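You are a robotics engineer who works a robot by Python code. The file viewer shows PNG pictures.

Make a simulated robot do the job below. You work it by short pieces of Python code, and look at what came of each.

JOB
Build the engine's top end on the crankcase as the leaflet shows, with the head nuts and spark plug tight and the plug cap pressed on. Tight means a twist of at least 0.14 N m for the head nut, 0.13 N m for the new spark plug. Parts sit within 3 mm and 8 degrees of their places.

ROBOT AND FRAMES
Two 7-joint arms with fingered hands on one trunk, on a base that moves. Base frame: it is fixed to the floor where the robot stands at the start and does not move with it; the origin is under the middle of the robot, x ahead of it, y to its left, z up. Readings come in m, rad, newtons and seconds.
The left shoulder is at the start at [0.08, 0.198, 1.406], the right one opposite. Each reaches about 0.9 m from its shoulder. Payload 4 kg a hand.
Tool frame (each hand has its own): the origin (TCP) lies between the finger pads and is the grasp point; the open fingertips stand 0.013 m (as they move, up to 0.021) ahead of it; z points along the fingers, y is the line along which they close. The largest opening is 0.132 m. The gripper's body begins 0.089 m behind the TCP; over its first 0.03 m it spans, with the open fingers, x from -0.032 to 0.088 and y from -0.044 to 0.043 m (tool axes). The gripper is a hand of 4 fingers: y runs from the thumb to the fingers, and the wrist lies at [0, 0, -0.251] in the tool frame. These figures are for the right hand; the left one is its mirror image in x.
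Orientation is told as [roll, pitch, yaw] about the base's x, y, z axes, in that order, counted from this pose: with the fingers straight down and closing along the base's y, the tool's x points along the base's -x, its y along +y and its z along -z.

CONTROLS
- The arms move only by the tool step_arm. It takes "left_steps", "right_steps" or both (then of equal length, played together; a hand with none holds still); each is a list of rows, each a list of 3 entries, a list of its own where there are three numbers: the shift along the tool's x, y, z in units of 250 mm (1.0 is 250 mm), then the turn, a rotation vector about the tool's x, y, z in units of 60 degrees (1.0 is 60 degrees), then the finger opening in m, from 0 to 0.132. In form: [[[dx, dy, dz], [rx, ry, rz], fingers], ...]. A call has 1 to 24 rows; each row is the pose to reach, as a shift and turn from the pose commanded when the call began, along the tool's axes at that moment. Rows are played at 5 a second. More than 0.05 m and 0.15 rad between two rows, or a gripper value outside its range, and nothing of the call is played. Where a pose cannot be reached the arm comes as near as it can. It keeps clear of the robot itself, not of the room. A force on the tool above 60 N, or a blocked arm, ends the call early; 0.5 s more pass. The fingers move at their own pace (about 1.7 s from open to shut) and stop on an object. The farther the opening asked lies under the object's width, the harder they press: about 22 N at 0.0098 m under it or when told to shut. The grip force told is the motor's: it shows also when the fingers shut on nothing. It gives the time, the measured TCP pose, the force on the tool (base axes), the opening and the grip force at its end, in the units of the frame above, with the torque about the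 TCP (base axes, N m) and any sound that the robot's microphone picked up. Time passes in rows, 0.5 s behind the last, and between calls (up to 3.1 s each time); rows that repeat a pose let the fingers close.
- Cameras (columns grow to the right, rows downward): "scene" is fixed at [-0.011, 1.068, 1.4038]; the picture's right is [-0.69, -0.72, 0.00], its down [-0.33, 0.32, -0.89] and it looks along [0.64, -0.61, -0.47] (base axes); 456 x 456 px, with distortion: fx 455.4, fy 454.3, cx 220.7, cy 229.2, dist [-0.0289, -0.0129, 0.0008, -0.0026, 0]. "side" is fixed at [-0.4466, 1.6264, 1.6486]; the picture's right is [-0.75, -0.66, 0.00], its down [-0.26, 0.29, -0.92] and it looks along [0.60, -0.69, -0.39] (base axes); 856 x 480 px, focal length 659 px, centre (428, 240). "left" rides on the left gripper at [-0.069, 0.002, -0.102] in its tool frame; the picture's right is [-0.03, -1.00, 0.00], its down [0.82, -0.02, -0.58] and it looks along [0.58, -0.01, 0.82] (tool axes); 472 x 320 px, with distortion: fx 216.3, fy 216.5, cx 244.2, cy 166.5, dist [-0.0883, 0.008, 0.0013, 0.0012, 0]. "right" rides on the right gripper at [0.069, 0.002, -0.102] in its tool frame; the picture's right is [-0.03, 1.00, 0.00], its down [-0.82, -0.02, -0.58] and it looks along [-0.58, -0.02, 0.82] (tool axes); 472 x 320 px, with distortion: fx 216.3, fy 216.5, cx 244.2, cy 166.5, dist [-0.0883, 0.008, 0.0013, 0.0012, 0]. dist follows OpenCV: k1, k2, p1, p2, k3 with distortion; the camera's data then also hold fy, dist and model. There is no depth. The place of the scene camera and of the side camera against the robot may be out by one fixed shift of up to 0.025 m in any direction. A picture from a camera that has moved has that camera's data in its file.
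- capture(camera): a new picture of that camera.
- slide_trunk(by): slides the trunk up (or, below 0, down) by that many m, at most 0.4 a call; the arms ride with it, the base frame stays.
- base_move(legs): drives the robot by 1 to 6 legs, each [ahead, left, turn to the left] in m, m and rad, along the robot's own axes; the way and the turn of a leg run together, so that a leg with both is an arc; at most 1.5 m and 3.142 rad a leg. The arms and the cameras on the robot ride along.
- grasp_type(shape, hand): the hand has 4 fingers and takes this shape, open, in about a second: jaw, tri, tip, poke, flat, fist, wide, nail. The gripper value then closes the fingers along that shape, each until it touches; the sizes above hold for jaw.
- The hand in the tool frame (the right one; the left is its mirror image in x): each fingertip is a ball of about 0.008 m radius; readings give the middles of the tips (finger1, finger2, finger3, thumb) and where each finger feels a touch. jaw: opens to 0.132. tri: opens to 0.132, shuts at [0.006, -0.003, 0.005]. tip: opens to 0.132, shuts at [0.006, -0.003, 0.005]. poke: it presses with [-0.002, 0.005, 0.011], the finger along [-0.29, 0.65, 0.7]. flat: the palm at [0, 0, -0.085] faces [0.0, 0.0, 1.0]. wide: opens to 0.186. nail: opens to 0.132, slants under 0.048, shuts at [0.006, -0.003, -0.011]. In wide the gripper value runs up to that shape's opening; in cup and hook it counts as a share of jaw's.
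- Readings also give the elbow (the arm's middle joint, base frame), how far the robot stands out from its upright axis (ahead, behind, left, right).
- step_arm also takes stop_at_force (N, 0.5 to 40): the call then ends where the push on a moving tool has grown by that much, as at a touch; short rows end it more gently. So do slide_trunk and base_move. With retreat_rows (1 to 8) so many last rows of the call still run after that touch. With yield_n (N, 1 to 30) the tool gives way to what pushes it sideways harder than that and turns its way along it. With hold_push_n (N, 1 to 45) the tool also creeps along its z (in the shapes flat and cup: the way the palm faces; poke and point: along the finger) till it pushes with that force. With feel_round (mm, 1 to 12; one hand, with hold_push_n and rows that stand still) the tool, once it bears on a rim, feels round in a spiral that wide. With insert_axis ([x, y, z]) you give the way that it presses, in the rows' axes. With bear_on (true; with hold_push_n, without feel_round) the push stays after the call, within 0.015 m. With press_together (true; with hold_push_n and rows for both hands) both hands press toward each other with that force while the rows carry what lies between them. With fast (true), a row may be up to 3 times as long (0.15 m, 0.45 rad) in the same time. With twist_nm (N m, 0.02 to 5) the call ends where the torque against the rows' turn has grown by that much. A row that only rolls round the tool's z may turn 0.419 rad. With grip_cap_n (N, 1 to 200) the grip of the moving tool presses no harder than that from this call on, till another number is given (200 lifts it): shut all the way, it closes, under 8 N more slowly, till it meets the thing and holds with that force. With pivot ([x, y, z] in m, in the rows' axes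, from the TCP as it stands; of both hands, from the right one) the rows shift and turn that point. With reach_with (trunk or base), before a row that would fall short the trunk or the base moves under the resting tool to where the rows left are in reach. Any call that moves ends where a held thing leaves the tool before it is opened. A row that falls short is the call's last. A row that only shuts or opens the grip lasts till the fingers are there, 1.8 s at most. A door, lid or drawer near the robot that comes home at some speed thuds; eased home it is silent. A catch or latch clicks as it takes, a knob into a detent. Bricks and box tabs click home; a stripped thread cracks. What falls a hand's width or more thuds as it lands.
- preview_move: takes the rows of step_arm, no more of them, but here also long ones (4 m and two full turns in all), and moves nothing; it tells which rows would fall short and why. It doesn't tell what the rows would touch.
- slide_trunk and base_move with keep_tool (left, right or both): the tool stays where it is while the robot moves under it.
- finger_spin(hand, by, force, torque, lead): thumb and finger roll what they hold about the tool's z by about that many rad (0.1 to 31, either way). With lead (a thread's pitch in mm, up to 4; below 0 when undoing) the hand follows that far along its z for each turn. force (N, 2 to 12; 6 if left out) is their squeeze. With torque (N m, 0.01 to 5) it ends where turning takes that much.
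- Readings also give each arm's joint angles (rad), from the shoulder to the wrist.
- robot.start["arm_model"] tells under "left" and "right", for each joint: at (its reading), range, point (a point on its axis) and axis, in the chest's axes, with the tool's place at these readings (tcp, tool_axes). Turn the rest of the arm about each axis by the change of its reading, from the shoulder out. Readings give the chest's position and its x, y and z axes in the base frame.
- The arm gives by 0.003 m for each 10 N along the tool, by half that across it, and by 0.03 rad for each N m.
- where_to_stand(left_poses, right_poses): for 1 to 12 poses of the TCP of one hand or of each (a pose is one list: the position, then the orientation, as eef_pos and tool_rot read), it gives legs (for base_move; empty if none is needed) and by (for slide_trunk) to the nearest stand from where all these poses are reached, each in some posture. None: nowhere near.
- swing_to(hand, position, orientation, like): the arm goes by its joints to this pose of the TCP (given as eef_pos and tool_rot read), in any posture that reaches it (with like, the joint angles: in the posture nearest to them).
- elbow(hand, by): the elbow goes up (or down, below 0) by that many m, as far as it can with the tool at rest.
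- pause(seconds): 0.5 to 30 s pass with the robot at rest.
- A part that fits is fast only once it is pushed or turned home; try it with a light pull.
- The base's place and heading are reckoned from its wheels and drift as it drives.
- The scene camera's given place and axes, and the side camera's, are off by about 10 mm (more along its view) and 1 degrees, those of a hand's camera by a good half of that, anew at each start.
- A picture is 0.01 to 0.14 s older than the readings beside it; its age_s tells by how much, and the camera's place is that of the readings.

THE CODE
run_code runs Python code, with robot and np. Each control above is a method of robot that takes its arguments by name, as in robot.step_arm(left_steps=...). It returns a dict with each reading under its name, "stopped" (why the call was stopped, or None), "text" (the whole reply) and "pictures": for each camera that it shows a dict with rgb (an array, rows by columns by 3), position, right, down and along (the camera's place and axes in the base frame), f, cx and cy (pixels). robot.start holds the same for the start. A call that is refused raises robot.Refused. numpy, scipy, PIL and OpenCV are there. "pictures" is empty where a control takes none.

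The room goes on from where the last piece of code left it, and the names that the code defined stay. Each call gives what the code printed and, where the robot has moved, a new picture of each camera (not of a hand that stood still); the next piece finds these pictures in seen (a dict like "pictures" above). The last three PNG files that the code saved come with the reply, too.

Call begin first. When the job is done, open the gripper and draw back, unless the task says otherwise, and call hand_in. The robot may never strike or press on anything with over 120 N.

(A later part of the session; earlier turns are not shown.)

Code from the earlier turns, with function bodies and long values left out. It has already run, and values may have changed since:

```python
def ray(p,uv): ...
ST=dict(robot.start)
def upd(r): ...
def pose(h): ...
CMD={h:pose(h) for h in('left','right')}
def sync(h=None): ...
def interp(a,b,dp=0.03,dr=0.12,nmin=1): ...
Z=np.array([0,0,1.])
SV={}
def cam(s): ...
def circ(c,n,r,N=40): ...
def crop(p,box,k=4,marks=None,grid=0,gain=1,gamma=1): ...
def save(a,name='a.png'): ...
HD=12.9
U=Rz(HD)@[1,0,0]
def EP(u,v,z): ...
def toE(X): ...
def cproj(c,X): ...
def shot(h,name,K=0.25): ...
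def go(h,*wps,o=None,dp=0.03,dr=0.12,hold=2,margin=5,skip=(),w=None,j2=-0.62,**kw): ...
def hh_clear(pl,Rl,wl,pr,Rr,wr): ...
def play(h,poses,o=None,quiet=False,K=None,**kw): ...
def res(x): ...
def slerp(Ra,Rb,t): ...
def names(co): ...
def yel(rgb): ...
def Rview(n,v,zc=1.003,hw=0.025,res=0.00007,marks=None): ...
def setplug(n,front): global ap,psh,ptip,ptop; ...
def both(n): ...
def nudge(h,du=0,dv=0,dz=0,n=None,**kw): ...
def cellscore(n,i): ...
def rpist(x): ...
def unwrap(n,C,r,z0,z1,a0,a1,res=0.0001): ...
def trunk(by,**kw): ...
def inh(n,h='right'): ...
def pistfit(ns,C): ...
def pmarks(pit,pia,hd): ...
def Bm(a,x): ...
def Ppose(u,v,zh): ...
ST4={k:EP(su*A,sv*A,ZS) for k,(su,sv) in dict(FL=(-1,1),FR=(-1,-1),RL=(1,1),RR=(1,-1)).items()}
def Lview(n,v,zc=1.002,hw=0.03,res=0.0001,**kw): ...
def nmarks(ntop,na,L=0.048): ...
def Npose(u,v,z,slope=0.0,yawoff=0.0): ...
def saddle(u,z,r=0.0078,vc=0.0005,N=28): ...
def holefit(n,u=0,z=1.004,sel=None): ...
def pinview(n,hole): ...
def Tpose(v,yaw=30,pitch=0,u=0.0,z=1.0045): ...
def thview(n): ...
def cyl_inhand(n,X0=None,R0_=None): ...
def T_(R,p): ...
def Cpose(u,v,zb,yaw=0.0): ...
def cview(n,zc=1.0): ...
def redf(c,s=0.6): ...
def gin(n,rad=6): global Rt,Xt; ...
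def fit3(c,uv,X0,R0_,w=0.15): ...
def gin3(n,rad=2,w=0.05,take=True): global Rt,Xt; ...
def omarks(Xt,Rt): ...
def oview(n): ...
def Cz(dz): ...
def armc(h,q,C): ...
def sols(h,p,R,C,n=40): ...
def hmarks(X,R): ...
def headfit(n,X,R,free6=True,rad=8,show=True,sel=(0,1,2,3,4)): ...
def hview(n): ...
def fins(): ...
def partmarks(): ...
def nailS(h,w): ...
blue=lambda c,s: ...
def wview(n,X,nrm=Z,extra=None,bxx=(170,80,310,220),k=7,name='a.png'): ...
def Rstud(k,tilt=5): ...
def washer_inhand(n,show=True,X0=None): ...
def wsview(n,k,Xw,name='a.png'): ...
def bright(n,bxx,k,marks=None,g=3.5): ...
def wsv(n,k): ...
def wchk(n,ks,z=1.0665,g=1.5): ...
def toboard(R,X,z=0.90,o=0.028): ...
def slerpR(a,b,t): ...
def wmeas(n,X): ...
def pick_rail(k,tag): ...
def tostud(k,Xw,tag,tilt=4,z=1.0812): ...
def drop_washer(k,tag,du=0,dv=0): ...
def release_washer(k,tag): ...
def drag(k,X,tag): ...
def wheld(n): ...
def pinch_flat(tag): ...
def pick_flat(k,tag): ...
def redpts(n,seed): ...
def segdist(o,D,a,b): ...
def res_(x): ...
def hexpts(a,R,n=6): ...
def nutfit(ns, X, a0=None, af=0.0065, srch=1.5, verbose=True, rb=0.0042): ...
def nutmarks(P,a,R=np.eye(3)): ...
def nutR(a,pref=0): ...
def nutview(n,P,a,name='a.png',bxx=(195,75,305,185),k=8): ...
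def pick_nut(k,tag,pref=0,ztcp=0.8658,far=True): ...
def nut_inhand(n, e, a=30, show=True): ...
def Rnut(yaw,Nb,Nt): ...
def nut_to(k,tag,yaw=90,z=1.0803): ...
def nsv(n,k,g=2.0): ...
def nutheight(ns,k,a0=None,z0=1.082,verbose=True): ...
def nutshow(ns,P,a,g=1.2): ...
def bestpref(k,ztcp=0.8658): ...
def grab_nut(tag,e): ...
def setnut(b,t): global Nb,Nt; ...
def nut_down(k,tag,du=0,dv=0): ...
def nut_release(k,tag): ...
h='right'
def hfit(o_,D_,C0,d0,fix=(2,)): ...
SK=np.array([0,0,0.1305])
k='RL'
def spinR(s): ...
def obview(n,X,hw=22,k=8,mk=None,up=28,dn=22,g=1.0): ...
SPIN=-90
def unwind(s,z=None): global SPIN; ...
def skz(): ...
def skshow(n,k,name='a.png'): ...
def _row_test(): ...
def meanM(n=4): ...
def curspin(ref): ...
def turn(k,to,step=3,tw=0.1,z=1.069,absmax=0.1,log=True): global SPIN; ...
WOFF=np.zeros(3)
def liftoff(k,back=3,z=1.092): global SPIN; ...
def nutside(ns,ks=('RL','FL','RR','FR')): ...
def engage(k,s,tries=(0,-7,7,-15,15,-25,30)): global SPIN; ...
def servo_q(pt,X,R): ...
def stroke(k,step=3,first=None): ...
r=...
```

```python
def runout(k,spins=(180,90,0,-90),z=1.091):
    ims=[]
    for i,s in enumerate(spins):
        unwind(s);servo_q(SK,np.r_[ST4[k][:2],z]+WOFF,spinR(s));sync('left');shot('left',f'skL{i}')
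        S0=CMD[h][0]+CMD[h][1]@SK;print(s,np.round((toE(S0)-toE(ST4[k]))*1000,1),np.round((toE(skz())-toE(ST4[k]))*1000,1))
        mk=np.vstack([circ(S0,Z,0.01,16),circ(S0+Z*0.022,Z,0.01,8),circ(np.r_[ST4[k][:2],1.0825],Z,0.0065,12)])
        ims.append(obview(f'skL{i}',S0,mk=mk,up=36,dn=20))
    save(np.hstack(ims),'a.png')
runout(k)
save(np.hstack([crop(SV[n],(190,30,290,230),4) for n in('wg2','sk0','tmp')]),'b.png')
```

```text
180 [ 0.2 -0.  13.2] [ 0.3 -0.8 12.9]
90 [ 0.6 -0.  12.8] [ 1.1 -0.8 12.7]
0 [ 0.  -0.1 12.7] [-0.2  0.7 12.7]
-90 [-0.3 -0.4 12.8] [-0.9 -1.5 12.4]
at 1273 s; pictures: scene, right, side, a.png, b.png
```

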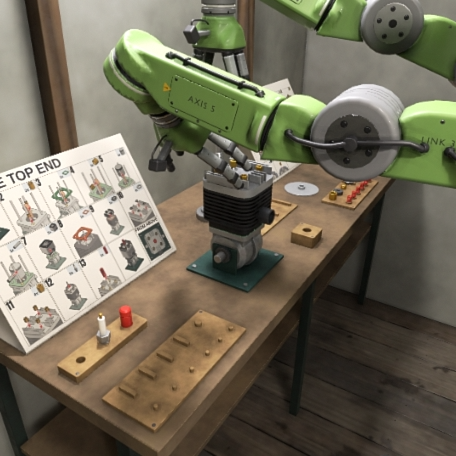

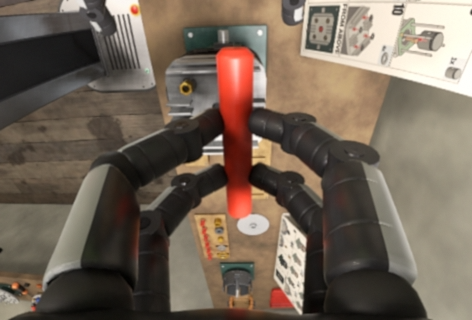

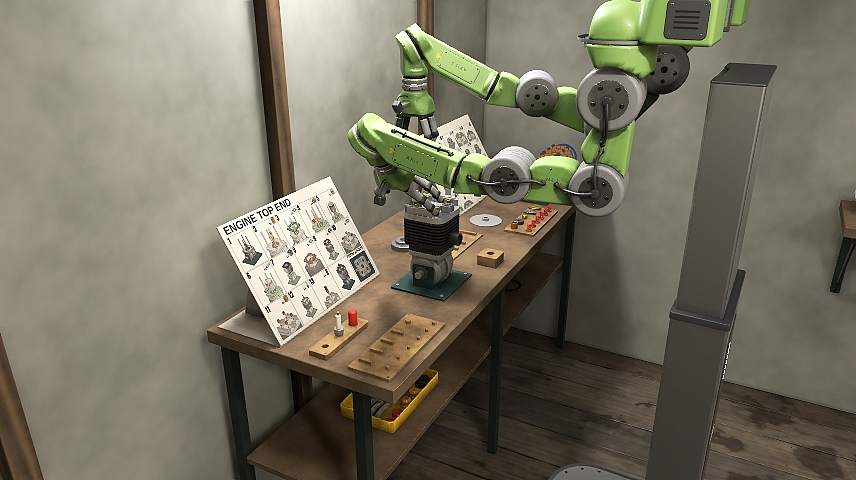

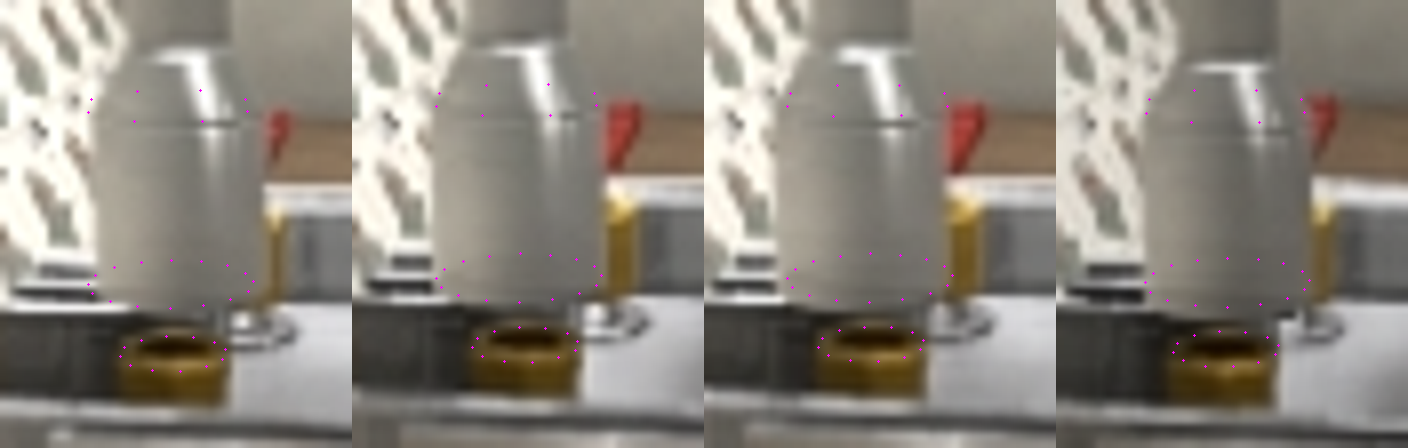

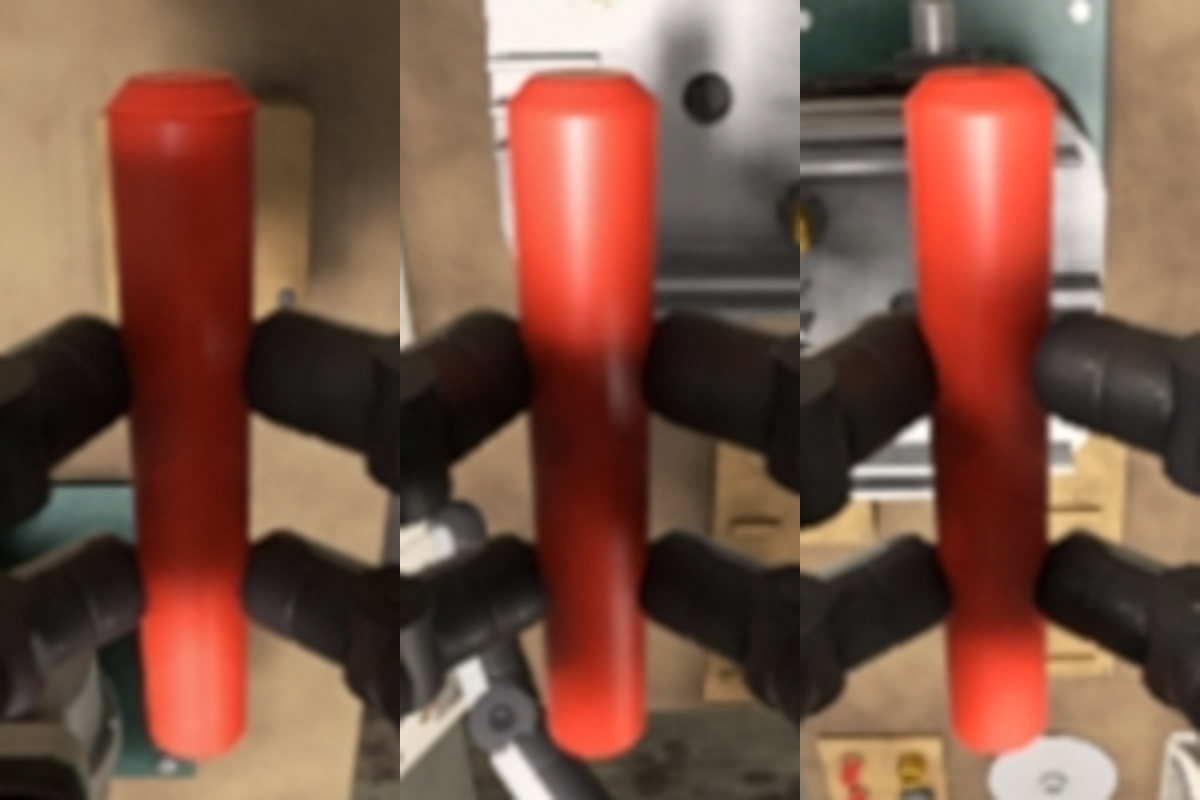

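```python
SK=np.array([-0.0011,0,0.1313])
unwind(190);servo_q(SK,np.r_[ST4[k][:2],1.087],spinR(SPIN))
r=nudge(h,dz=-0.012,n=10,stop_at_force=2.5);print(np.round((toE(skz())-toE(ST4[k]))*1000,1))
if skz()[2]>1.079:
    r=play(h,[CMD[h]]*10,hold_push_n=4,feel_round=2);print(r['text'][-400:]);print(np.round((toE(skz())-toE(ST4[k]))*1000,1))
sync('left');skshow('skL',k);
```

```text
R t=1280.7 p=[0.6147 0.4601 1.2072] rpy=[  -0.3   -0.1 -156.9] F=[0.1, 0.0, -1.36] M=[0.0, 0.03, -0.02] w=0.0156 g=22.3 dcmd=[1.  0.1 1. ] q=[-0.39  0.73  1.09  0.16  2.08  2.6  -2.45] cz=1.4219 | right_touch: [[0.0174, 0.0078, 0.0061], [-0.0186, 0.0073, 0.0056], [-0.0178, -0.0086, 0.0046], [0.0187, -0.0095, 0.0054]] | stops so far: 3, the hardest at 73 N
[ 0.7  1.  -2.4]
at 1281 s; pictures: scene, right, side, a.png
```

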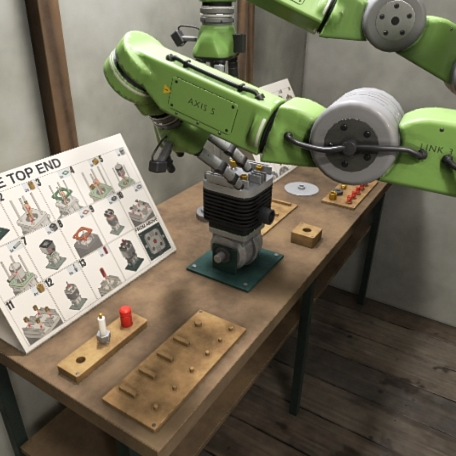

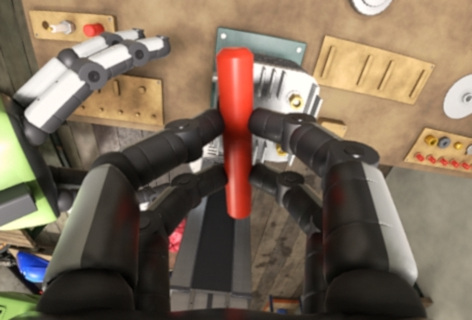

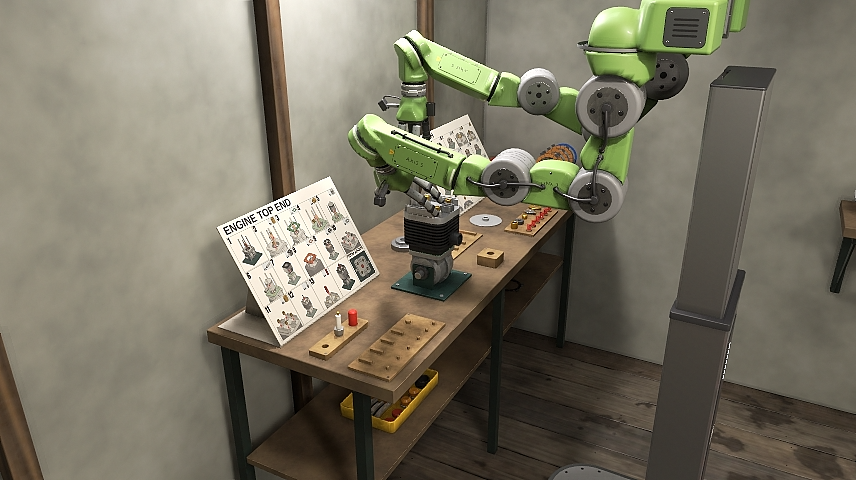

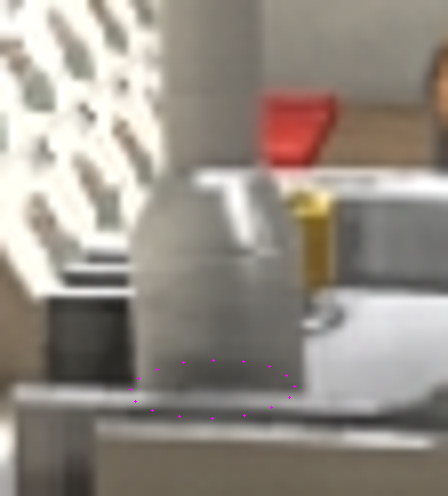

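```python
def turn(k,to,step=3,tw=0.1,z=1.0685,absmax=0.1,log=True,nrow=24):
    global SPIN
    X=np.r_[ST4[k][:2],z]+WOFF
    while SPIN>to+0.01:
        ss=np.maximum(SPIN-step*np.arange(1,nrow+1),to);ss=ss[:np.argmax(ss<=to)+1] if ss[-1]<=to else ss
        r=play(h,[(X-spinR(s)@SK,spinR(s)) for s in ss],quiet=True,twist_nm=tw,K=0.3)
        SPIN=curspin(SPIN-30) if r['stopped'] else ss[-1]
        if log:print(round(SPIN,1),'M',r[h+'_wrist_torque'],'F',r[h+'_force'],'sk',np.round((toE(skz())-toE(ST4[k]))*1000,1),'J7',ST[h+'_joint angles'][6],[kk+':'+str(r[kk]) for kk in r if 'sound' in kk or 'heard' in kk or 'micro' in kk])
        if r['stopped'] or r['short'] or abs(r[h+'_wrist_torque'][2])>absmax: return r
    return None
ZST=1.1965
def regrip(k,by=180):
    global SPIN,SK
    SPIN+=2;R=spinR(SPIN);X=np.r_[ST4[k][:2],ZST-0.1305+0.0007]+WOFF
    play(h,[(X-R@SK,R)]*3,quiet=True,stop_at_force=3)
    play(h,[CMD[h]]*3,o=0.035,quiet=True);play(h,[CMD[h]]*6,o=0.132,quiet=True)
    SK=np.array([0,0,0.1305]);CMD[h]=CMD[h]
    unwind(SPIN+by);R=spinR(SPIN)
    servo_q(np.zeros(3),np.r_[ST4[k][:2],ZST]+WOFF,R)
    play(h,[CMD[h]]*5,o=0.05,quiet=True);shot(h,'rg')
    c=cam('rg');C0=np.r_[ST4[k][:2],ZST-0.0052];uv_=redpts('rg',cproj(c,C0)[0]);rs=[ray(c,u) for u in uv_]
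    C_,d_=hfit(rs[0][0],np.array([r_[1]/np.linalg.norm(r_[1]) for r_ in rs]),C0,R[:,0])
    dang=np.degrees(np.arcsin(np.cross(R[:,0],d_)[2]));off=R.T@(C_-C0)
    if abs(dang)>20 or np.linalg.norm(off)>0.008: print('handle off',dang,off);return False
    SPIN+=dang;R=spinR(SPIN);play(h,[(np.r_[ST4[k][:2],ZST]+WOFF,R)]*2,quiet=True)
    r=play(h,[CMD[h]]*6,o=0.0,quiet=True);t=r.get('right_touch');print('regrip',round(SPIN,1),'F',r['right_force'],'M',r['right_wrist_torque'],None if t is None else [x and x[2] for x in t])
    return t is not None and all(x is not None for x in t)
r=nudge(h,dz=1.0685-skz()[2],quiet=True,stop_at_force=3)
r=turn(k,-115);print(r and r['stopped'])
```

```text
118 M [0.03, 0.02, 0.03] F [-0.8, 0.1, -0.2] sk [  0.    0.2 -10. ] J7 -1.279 []
46 M [0.0, 0.02, 0.02] F [-0.3, 0.4, -0.6] sk [  0.   -0.9 -11.5] J7 0.005 []
-26 M [-0.01, 0.13, 0.02] F [0.1, -0.1, -0.9] sk [  0.7   0.7 -10.5] J7 1.218 []
-98 M [0.12, 0.02, 0.0] F [0.2, 0.7, -2.6] sk [  0.8  -0.  -10.3] J7 2.473 []
-115 M [0.02, 0.06, 0.01] F [-0.5, 0.6, -0.2] sk [ 1.3 -1.2 -9. ] J7 2.697 []
None
at 1305 s; pictures: scene, right, side
```

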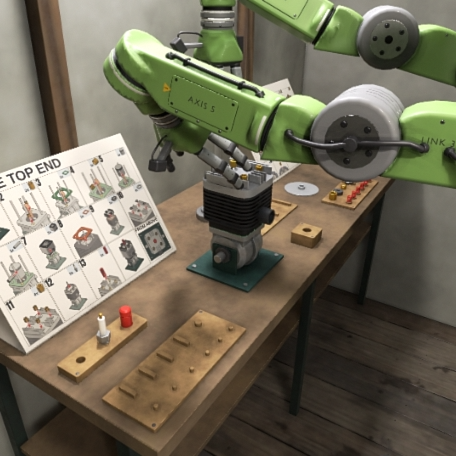

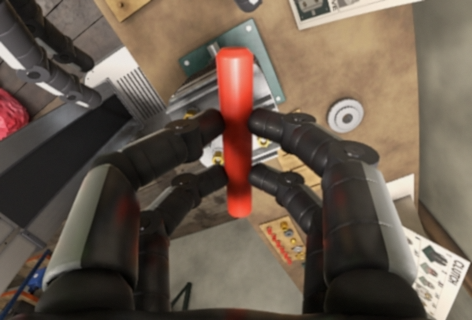

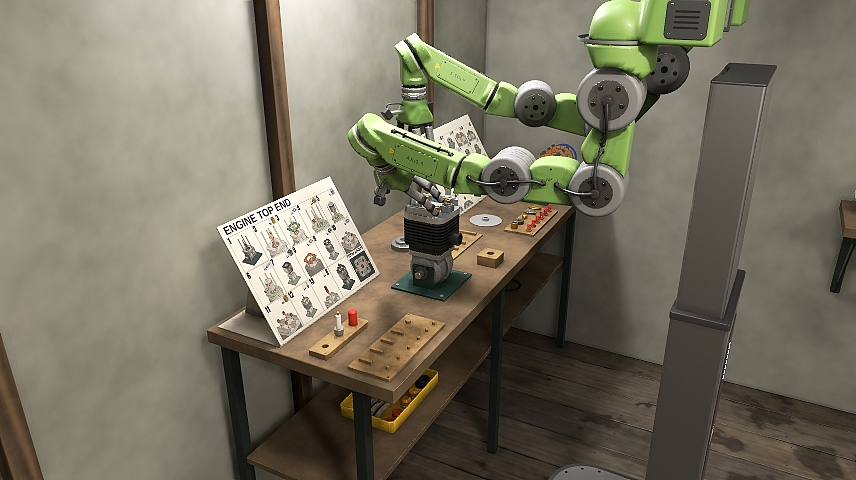

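```python
sync('left')
print([min(hh_clear(*CMD['left'],0.132,np.r_[ST4[kk][:2],ZST],spinR(s),0.132) for s in range(-120,210,15)) for kk in ST4])
ok=regrip(k);print(ok)
save(crop(SV['rg'],(130,20,340,260),3),'a.png')
```

```text
[18.0, 69.8, 17.0, 68.6]
[ 0.02  0.86 -0.43] 0.22
regrip 66.6 F [0.1, 0.3, 0.0] M [0.02, -0.02, -0.01] [0.0052, 0.0057, 0.006, 0.0052]
True
at 1322 s; pictures: scene, right, side, a.png
```

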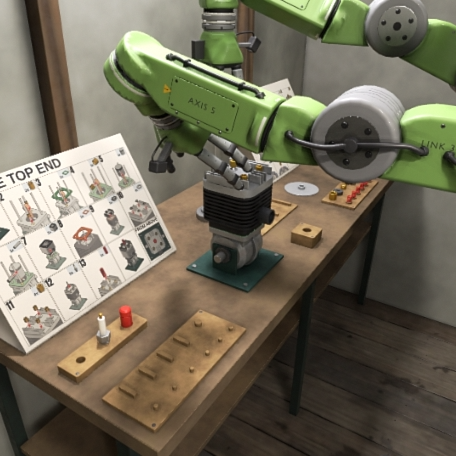

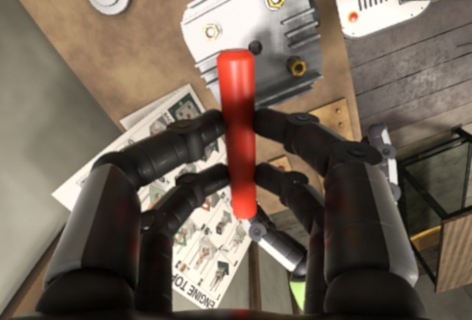

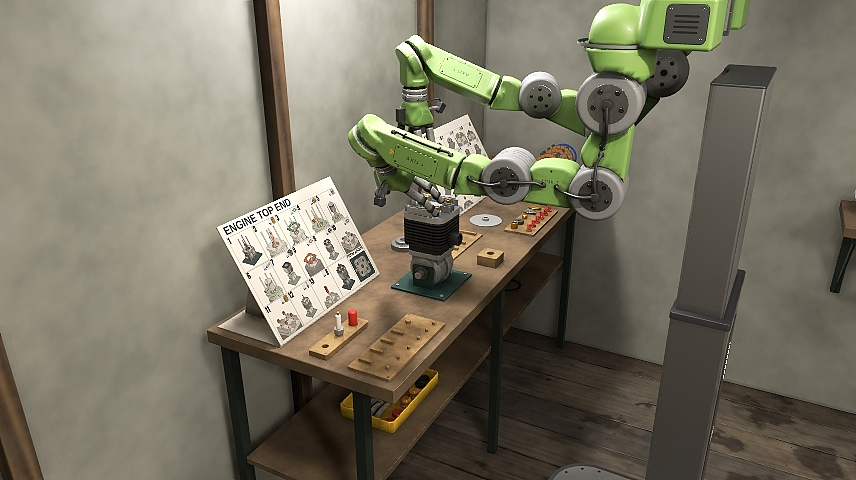

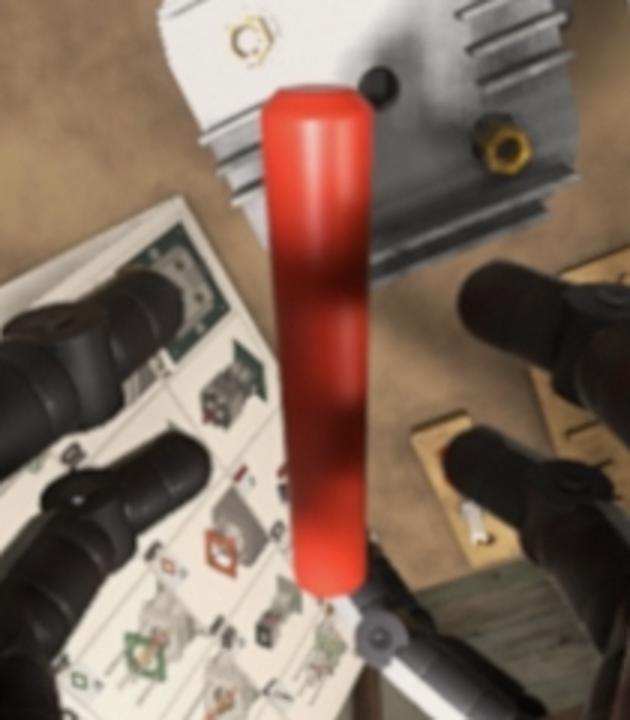

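```python
TOT={'RL':600}
def run_down(k,maxn=4,step=2):
    for i in range(maxn):
        nudge(h,dz=1.0685-skz()[2],quiet=True,n=2)
        s0=SPIN;r=turn(k,-113,step=step,log=False);TOT[k]=TOT.get(k,0)+s0-SPIN
        print(k,'total',round(TOT[k]),'spin',round(SPIN,1),'M',ST['right_wrist_torque'])
        if r is not None:return r
        if not regrip(k):return 'regrip failed'
r=run_down(k,3);print(r if not isinstance(r,dict) else r['text'][-350:])
if isinstance(r,dict):print(meanM())
```

```text
RL total 780 spin -113.0 M [0.0, 0.11, 0.0]
[-0.71  1.35  1.13] 0.29
regrip 70.1 F [0.1, -0.3, 0.3] M [0.0, -0.01, 0.01] [0.0054, 0.0051, 0.0052, 0.0047]
RL total 963 spin -113.0 M [-0.01, -0.01, 0.0]
[ 0.01  1.05 -0.55] 0.3
regrip 68.5 F [1.3, -0.9, -1.0] M [0.0, 0.06, 0.01] [0.0055, 0.0052, 0.0045, 0.0055]
RL total 1144 spin -113.0 M [0.01, 0.07, 0.02]
[-0.53  1.1  -1.2 ] 0.31
regrip 67.8 F [0.0, 0.3, 0.0] M [-0.07, -0.05, 0.05] [0.0059, 0.0059, 0.0049, 0.0063]
None
at 1432 s; pictures: scene, right, side
```

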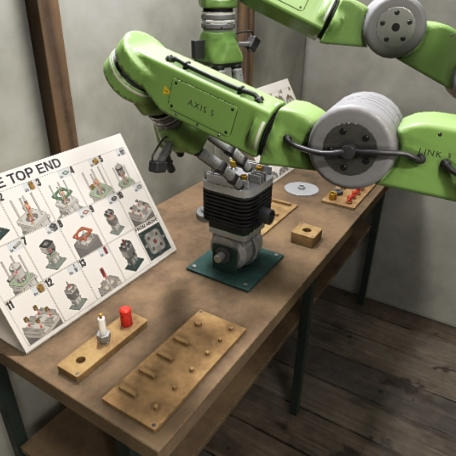

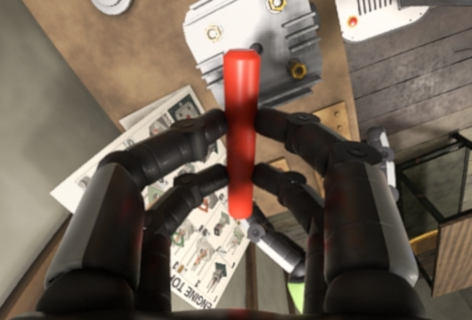

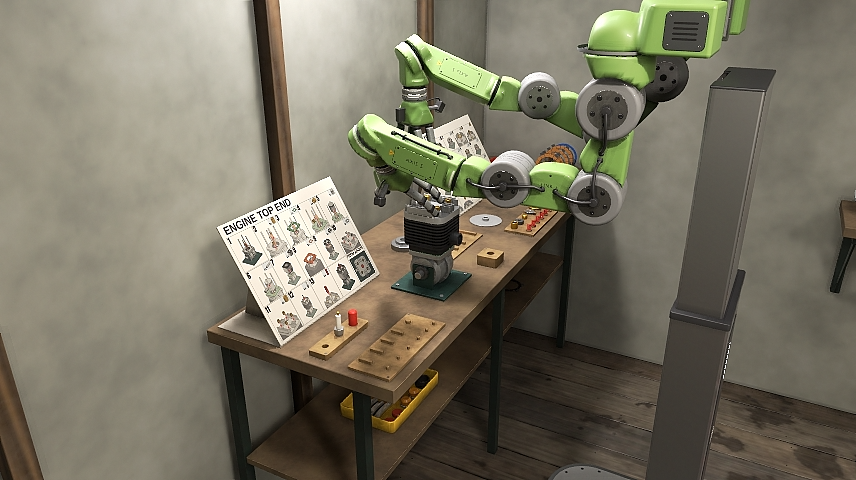

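```python
r=run_down(k,2);print(r if not isinstance(r,dict) else r['text'][-350:])
if isinstance(r,dict):print(meanM())
```

```text
RL total 1325 spin -113.0 M [0.09, 0.04, 0.01]
[-0.12  0.96 -2.11] 0.24
regrip 66.9 F [0.5, -0.1, -0.3] M [-0.01, -0.01, 0.02] [0.0057, 0.005, 0.0043, 0.0065]
RL total 1373 spin 18.9 M [0.04, 0.02, 0.11]
llow a turn about the tool's z of: [2.618, -3.665]
trunk travel left (down, up): [-0.834, 0.006]
robot x, y, heading: [0.0264, 0.323, 0.196]
stands out: [0.661, 0.275, 0.323, 0.285]
chest position: [0.0333, 0.3243, 1.4304]
chest axes: [[0.9803, 0.1976, -0.0034], [-0.1976, 0.9803, -0.0009], [0.0032, 0.0015, 1.0]]
stops so far: 3, the hardest at 73 N
(array([0.022, 0.005, 0.09 ]), array([ 0.6,  0.3, -0. ]))
at 1479 s; pictures: scene, right, side
```

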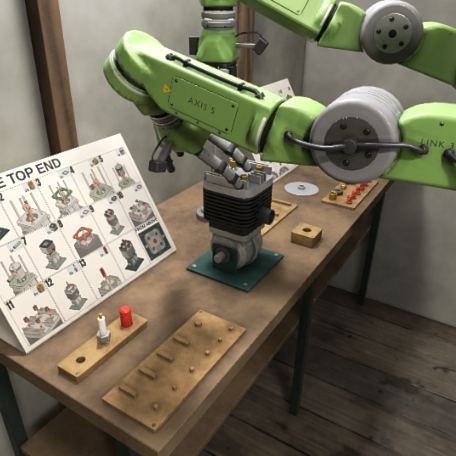

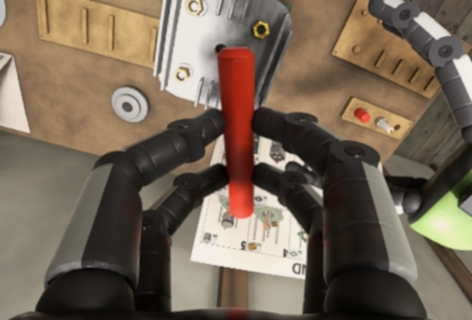

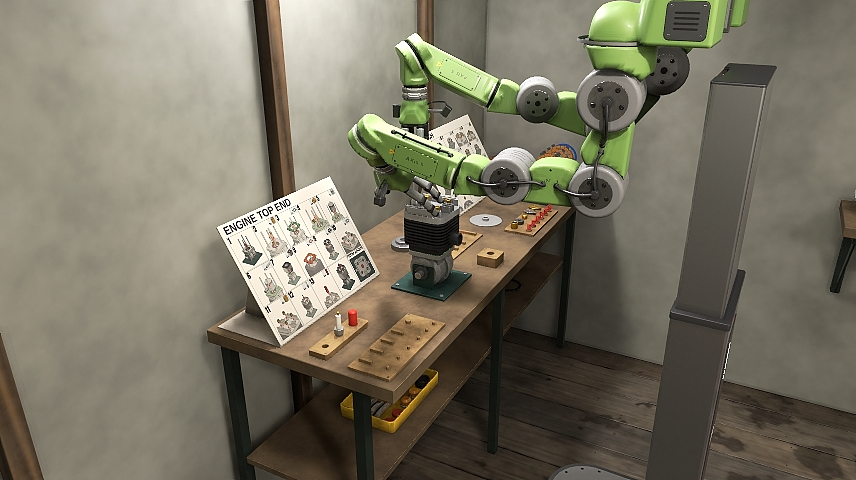

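```python
def tighten(k,target=0.2,dstep=2,maxn=30,z=1.0685):
    global SPIN
    X=np.r_[ST4[k][:2],z]+WOFF;log=[]
    for i in range(maxn):
        if SPIN<-122: print('end of wrist');break
        SPIN-=dstep;R=spinR(SPIN);r=play(h,[(X-R@SK,R)]*2,quiet=True,K=0)
        M=np.mean([r[h+'_wrist_torque'][2]]+[upd(robot.pause(seconds=0.5))[h+'_wrist_torque'][2] for j in range(2)])
        if M>target-0.025: M=(M*3+meanM(5)[0][2]*5)/8
        log.append((round(SPIN,1),round(float(M),3)))
        if any(w in r['text'].lower() for w in('crack','sound','heard')):print(r['text'][-300:]);break
        if M>=target:break
    print(log);return log
TL={};TL[k]=tighten(k)
```

```text
[(np.float64(16.9), 0.097), (np.float64(14.9), 0.083), (np.float64(12.9), 0.113), (np.float64(10.9), 0.09), (np.float64(8.9), 0.107), (np.float64(6.9), 0.133), (np.float64(4.9), 0.127), (np.float64(2.9), 0.147), (np.float64(0.9), 0.14), (np.float64(-1.1), 0.12), (np.float64(-3.1), 0.147), (np.float64(-5.1), 0.127), (np.float64(-7.1), 0.147), (np.float64(-9.1), 0.123), (np.float64(-11.1), 0.147), (np.float64(-13.1), 0.14), (np.float64(-15.1), 0.15), (np.float64(-17.1), 0.163), (np.float64(-19.1), 0.14), (np.float64(-21.1), 0.149), (np.float64(-23.1), 0.15), (np.float64(-25.1), 0.179), (np.float64(-27.1), 0.157), (np.float64(-29.1), 0.168), (np.float64(-31.1), 0.167), (np.float64(-33.1), 0.17), (np.float64(-35.1), 0.173), (np.float64(-37.1), 0.18), (np.float64(-39.1), 0.177), (np.float64(-41.1), 0.185)]
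at 1542 s; pictures: scene, right, side
```

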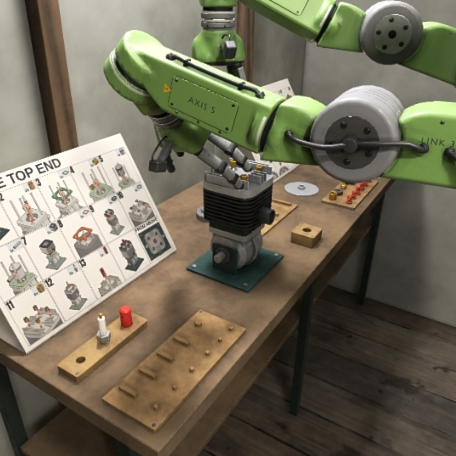

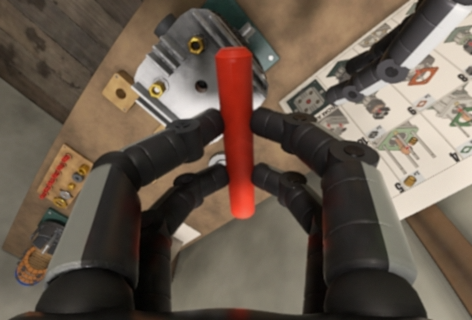

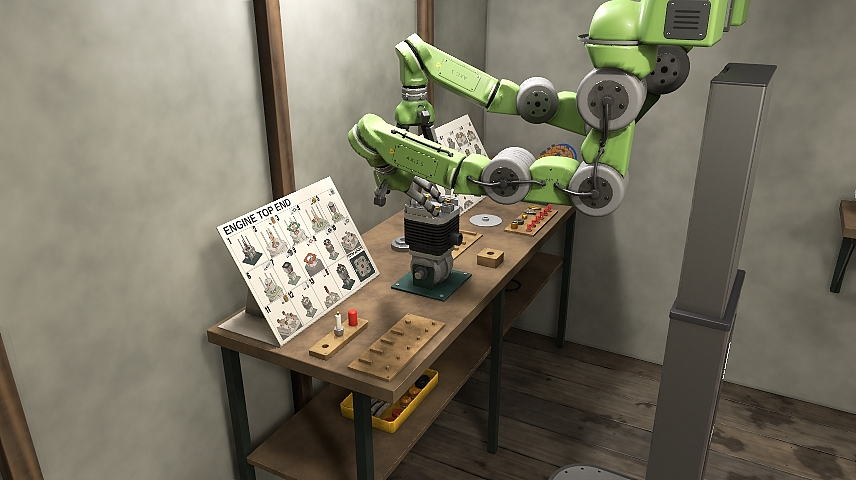

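```python
TL[k]+=tighten(k,target=0.21,dstep=5,maxn=8);print(meanM(8))
```

```text
[(np.float64(-46.1), 0.16), (np.float64(-51.1), 0.19), (np.float64(-56.1), 0.209), (np.float64(-61.1), 0.211)]
(array([0.024, 0.009, 0.199]), array([ 0.4, -0.4, -0.1]))
at 1560 s; pictures: scene, right, side
```

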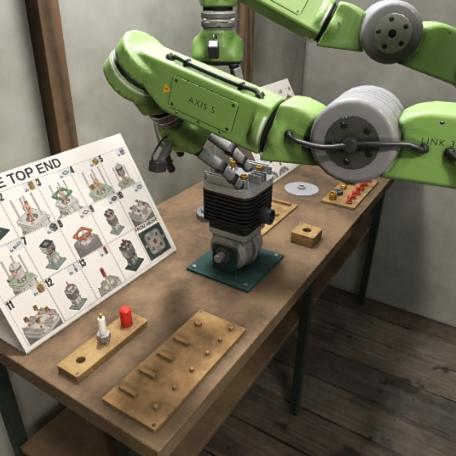

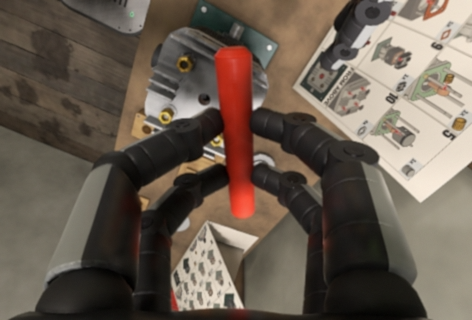

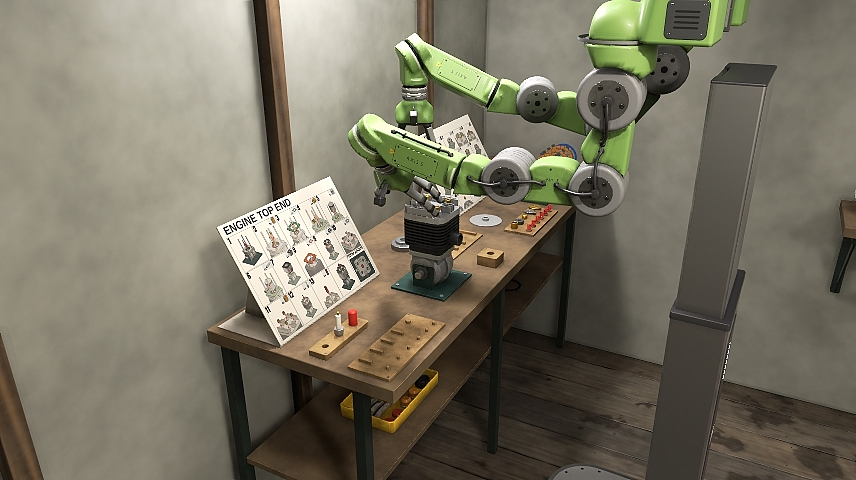

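```python
def unload_lift(k,back=5):
    global SPIN
    SPIN+=back;R=spinR(SPIN);X=np.r_[ST4[k][:2],1.0685]+WOFF;play(h,[(X-R@SK,R)]*3,quiet=True,K=0);print('unloaded',meanM(5))
    r=nudge(h,dz=1.092-skz()[2],n=8,stop_at_force=6);return r
r=unload_lift(k)
if not r['stopped']:
    k='FR';R=spinR(SPIN)
    r=go(h,(EP(0,0,1.0915)-R@SK,R),(np.r_[ST4[k][:2],1.090]-R@SK,R),margin=None,dp=0.015)
    runout(k,spins=(-90,0,90,180),z=1.089)
```

```text
unloaded (array([-0.004,  0.042,  0.004]), array([-0.1,  0.2, -1.2]))
R t=1565.4 p=[0.613  0.4597 1.2214] rpy=[  0.3   0.  -43.5] F=[-0.28, 0.09, -1.52] M=[0.02, 0.02, 0.04] w=0.0134 g=21.6 dcmd=[ 0.1  0.6 -0.7] q=[-0.4   0.71  1.05  0.28  1.96  2.74  1.74] cz=1.4326 | right_touch: [[0.0184, 0.0089, 0.006], [-0.0184, 0.0086, 0.0045], [-0.0185, -0.0074, 0.0052], [0.0186, -0.0085, 0.0068]] | stops so far: 3, the hardest at 73 N
R t=1567.4 p=[0.5644 0.3842 1.2234] rpy=[ -0.1  -0.2 -43.5] F=[-0.44, 0.23, -1.13] M=[-0.03, -0.05, 0.01] w=0.0135 g=21.7 dcmd=[-1.7 -0.3  2.9] q=[-0.32  0.29  1.64  0.13  1.85  2.86  1.56] cz=1.4326 | right_touch: [[0.017, 0.0084, 0.0065], [-0.0178, 0.0089, 0.0057], [-0.0174, -0.0075, 0.005], [0.0181, -0.0078, 0.0054]] | stops so far: 3, the hardest at 73 N
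-90 [ 0.5  0.3 11. ] [ 1.2  0.5 11. ]
0 [ 0.2  0.1 10.6] [-0.2  0.3 10.2]
90 [ 0.2 -0.5 10.7] [ 0.2 -1.6 11.2]
180 [ 0.4 -0.2 10.7] [ 0.1 -1.1 11.1]
at 1580 s; pictures: scene, right, side, a.png
```

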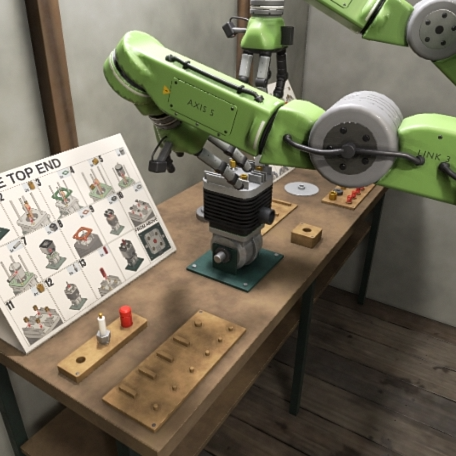

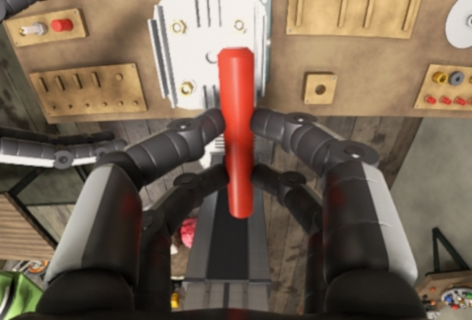

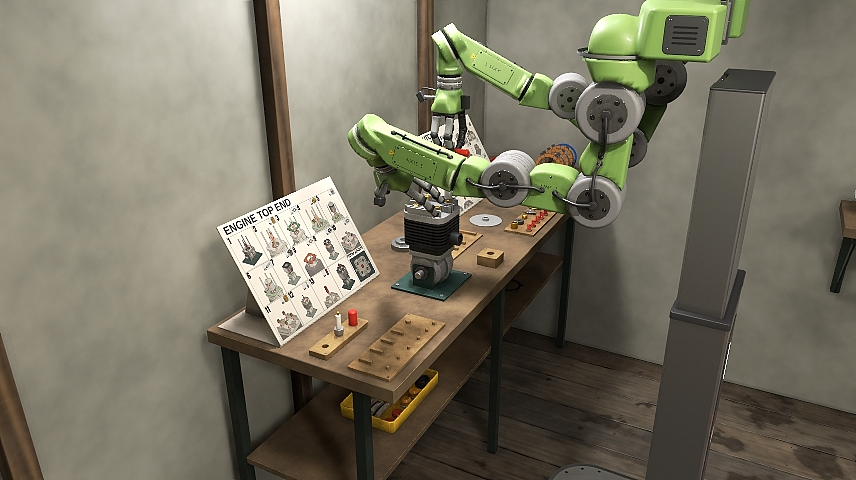

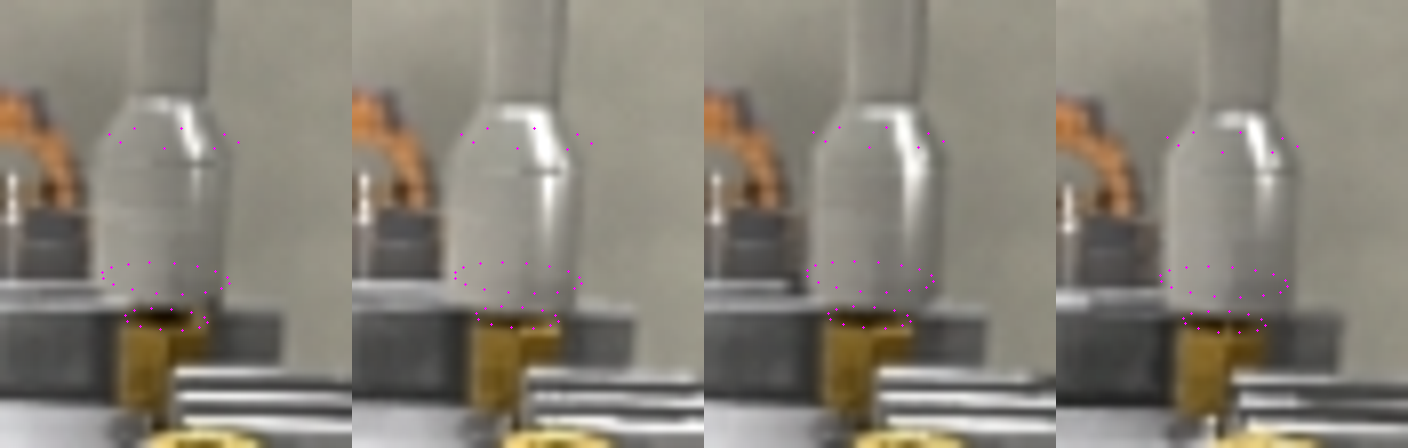

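```python
SK=np.array([-0.0009,0.0009,0.1335]);WOFF=U*0.0004;ZST=1.1958
def put_on(k,s):
    unwind(s);servo_q(SK,np.r_[ST4[k][:2],1.0865]+WOFF,spinR(SPIN))
    r=nudge(h,dz=-0.012,n=10,stop_at_force=2.5,quiet=True);print(np.round((toE(skz())-toE(ST4[k]))*1000,1))
    if skz()[2]>1.078:
        r=play(h,[CMD[h]]*10,hold_push_n=4,feel_round=2);print([(kk,v) for kk,v in r.items() if 'feel' in kk or 'felt' in kk or 'sank' in kk],r['text'].split('\n')[-1]);print(np.round((toE(skz())-toE(ST4[k]))*1000,1))
    sync('left');skshow('skL',k);return skz()[2]<1.078
print(put_on(k,178))
```

```text
[-1.1 -0.4 -2.6]
True
at 1585 s; pictures: scene, right, side, a.png
```

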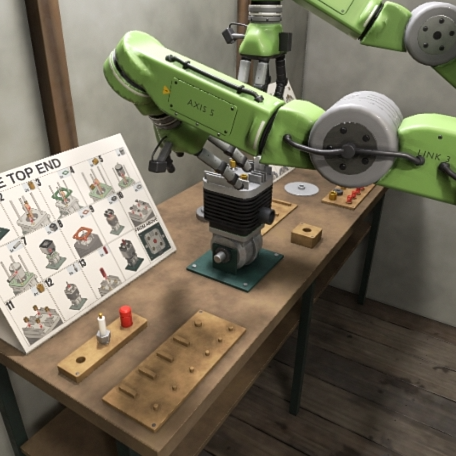

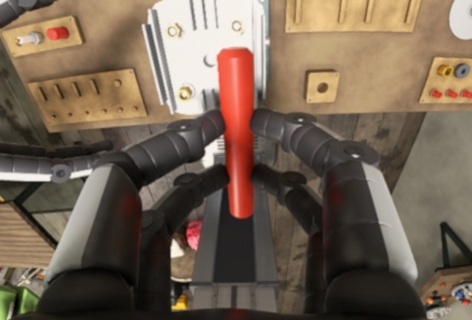

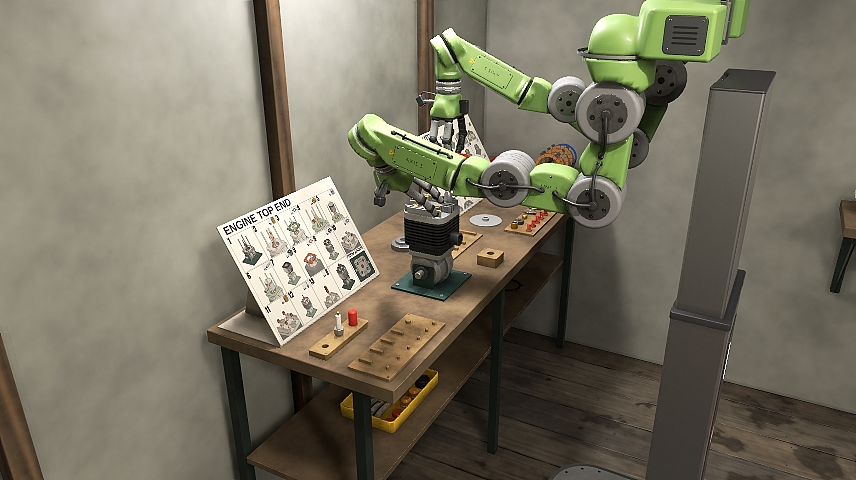

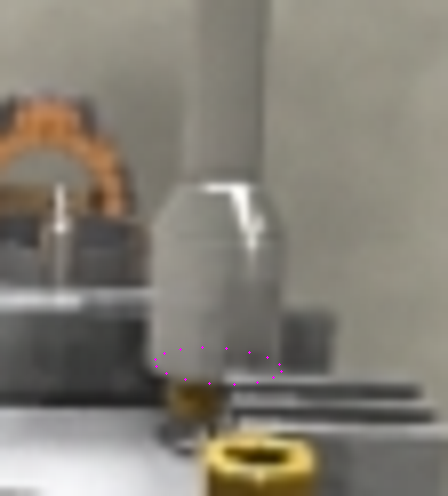

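```python
WOFF=np.array([0,0.0005,0])
r=nudge(h,dz=1.0685-skz()[2],quiet=True,stop_at_force=3);print(r['stopped'])
r=run_down(k,8,step=5);print(r if not isinstance(r,dict) else r['stopped'])
if isinstance(r,dict):print(meanM())
```

```text
None
FR total 291 spin -113 M [0.0, -0.04, 0.02]
[0.85 1.36 0.18] 0.51
regrip 69.2 F [0.4, 0.3, -0.8] M [0.04, 0.01, 0.0] [0.004, 0.004, 0.0036, 0.0044]
FR total 473 spin -113.0 M [0.01, -0.02, 0.01]
[ 0.67  1.35 -1.  ] 0.57
regrip 68.0 F [0.0, 0.1, 0.4] M [-0.02, 0.0, -0.01] [0.0027, 0.0029, 0.0031, 0.0038]
FR total 654 spin -113.0 M [0.01, -0.05, 0.01]
[ 0.71  2.05 -2.71] 0.46
regrip 66.3 F [0.2, -1.7, 0.1] M [-0.06, 0.02, 0.0] [0.0046, 0.005, 0.0047, 0.0054]
FR total 833 spin -113.0 M [0.0, -0.06, 0.03]
[-1.01  2.42  1.6 ] 1.97
regrip 70.6 F [-0.6, 0.0, 0.2] M [-0.04, 0.01, 0.02] [0.0048, 0.0044, 0.0059, 0.0051]
FR total 1017 spin -113.0 M [0.12, -0.03, 0.01]
[ 1.2   0.59 -0.78] 0.43
regrip 68.2 F [0.0, 0.5, 0.5] M [0.01, -0.03, 0.0] [0.0032, 0.0041, 0.0037, 0.0035]
FR total 1198 spin -113.0 M [-0.02, 0.03, 0.02]
[ 0.87  1.77 -2.78] 0.42
regrip 66.2 F [0.4, 0.0, 0.0] M [-0.03, -0.02, -0.01] [0.0056, 0.0051, 0.0054, 0.0049]
FR total 1378 spin -113.0 M [-0.01, -0.04, 0.16]
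None
(array([-0.01, -0.06,  0.15]), array([ 1.9, -0.1, -1. ]))
at 1748 s; pictures: scene, right, side
```

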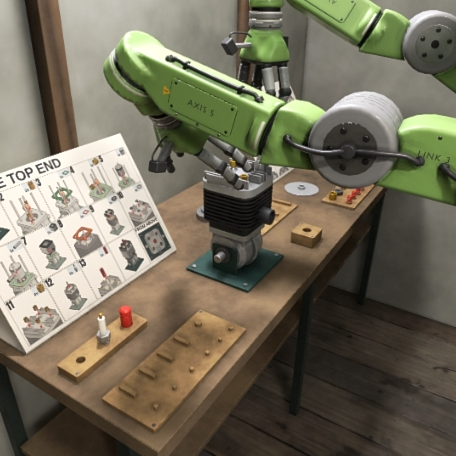

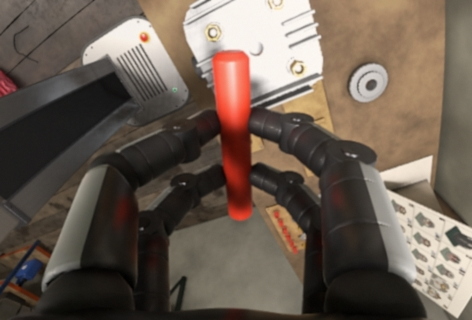

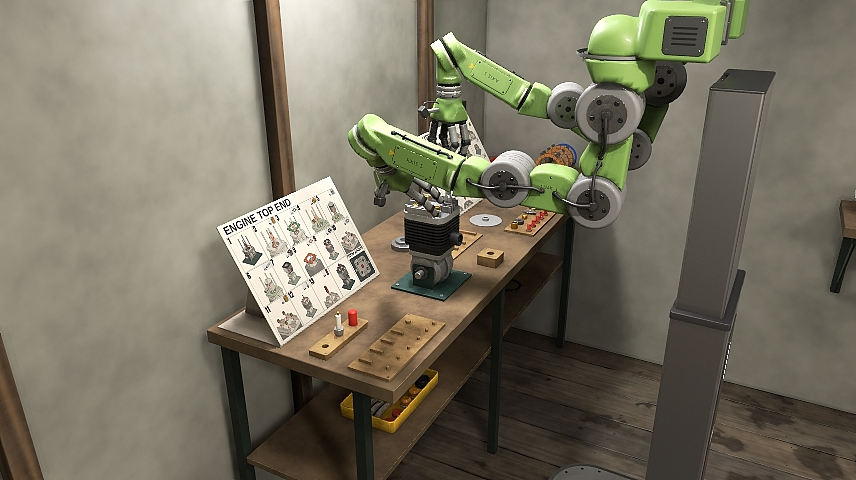

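```python
SPIN+=3;print(regrip(k))
r=nudge(h,dz=1.0685-skz()[2],quiet=True,n=2)
TL[k]=tighten(k,target=0.205,dstep=5,maxn=16);print(meanM(8))
```

```text
[-0.12  1.66  0.59] 1.14
regrip 72.6 F [0.3, 0.0, -0.3] M [-0.04, 0.0, 0.02] [0.0038, 0.0042, 0.0045, 0.0035]
True
[(np.float64(67.6), 0.15), (np.float64(62.6), 0.14), (np.float64(57.6), 0.173), (np.float64(52.6), 0.113), (np.float64(47.6), 0.153), (np.float64(42.6), 0.19), (np.float64(37.6), 0.194), (np.float64(32.6), 0.17), (np.float64(27.6), 0.213)]
(array([-0.054,  0.051,  0.196]), array([ 0.5, -1. , -0.8]))
at 1790 s; pictures: scene, right, side
```

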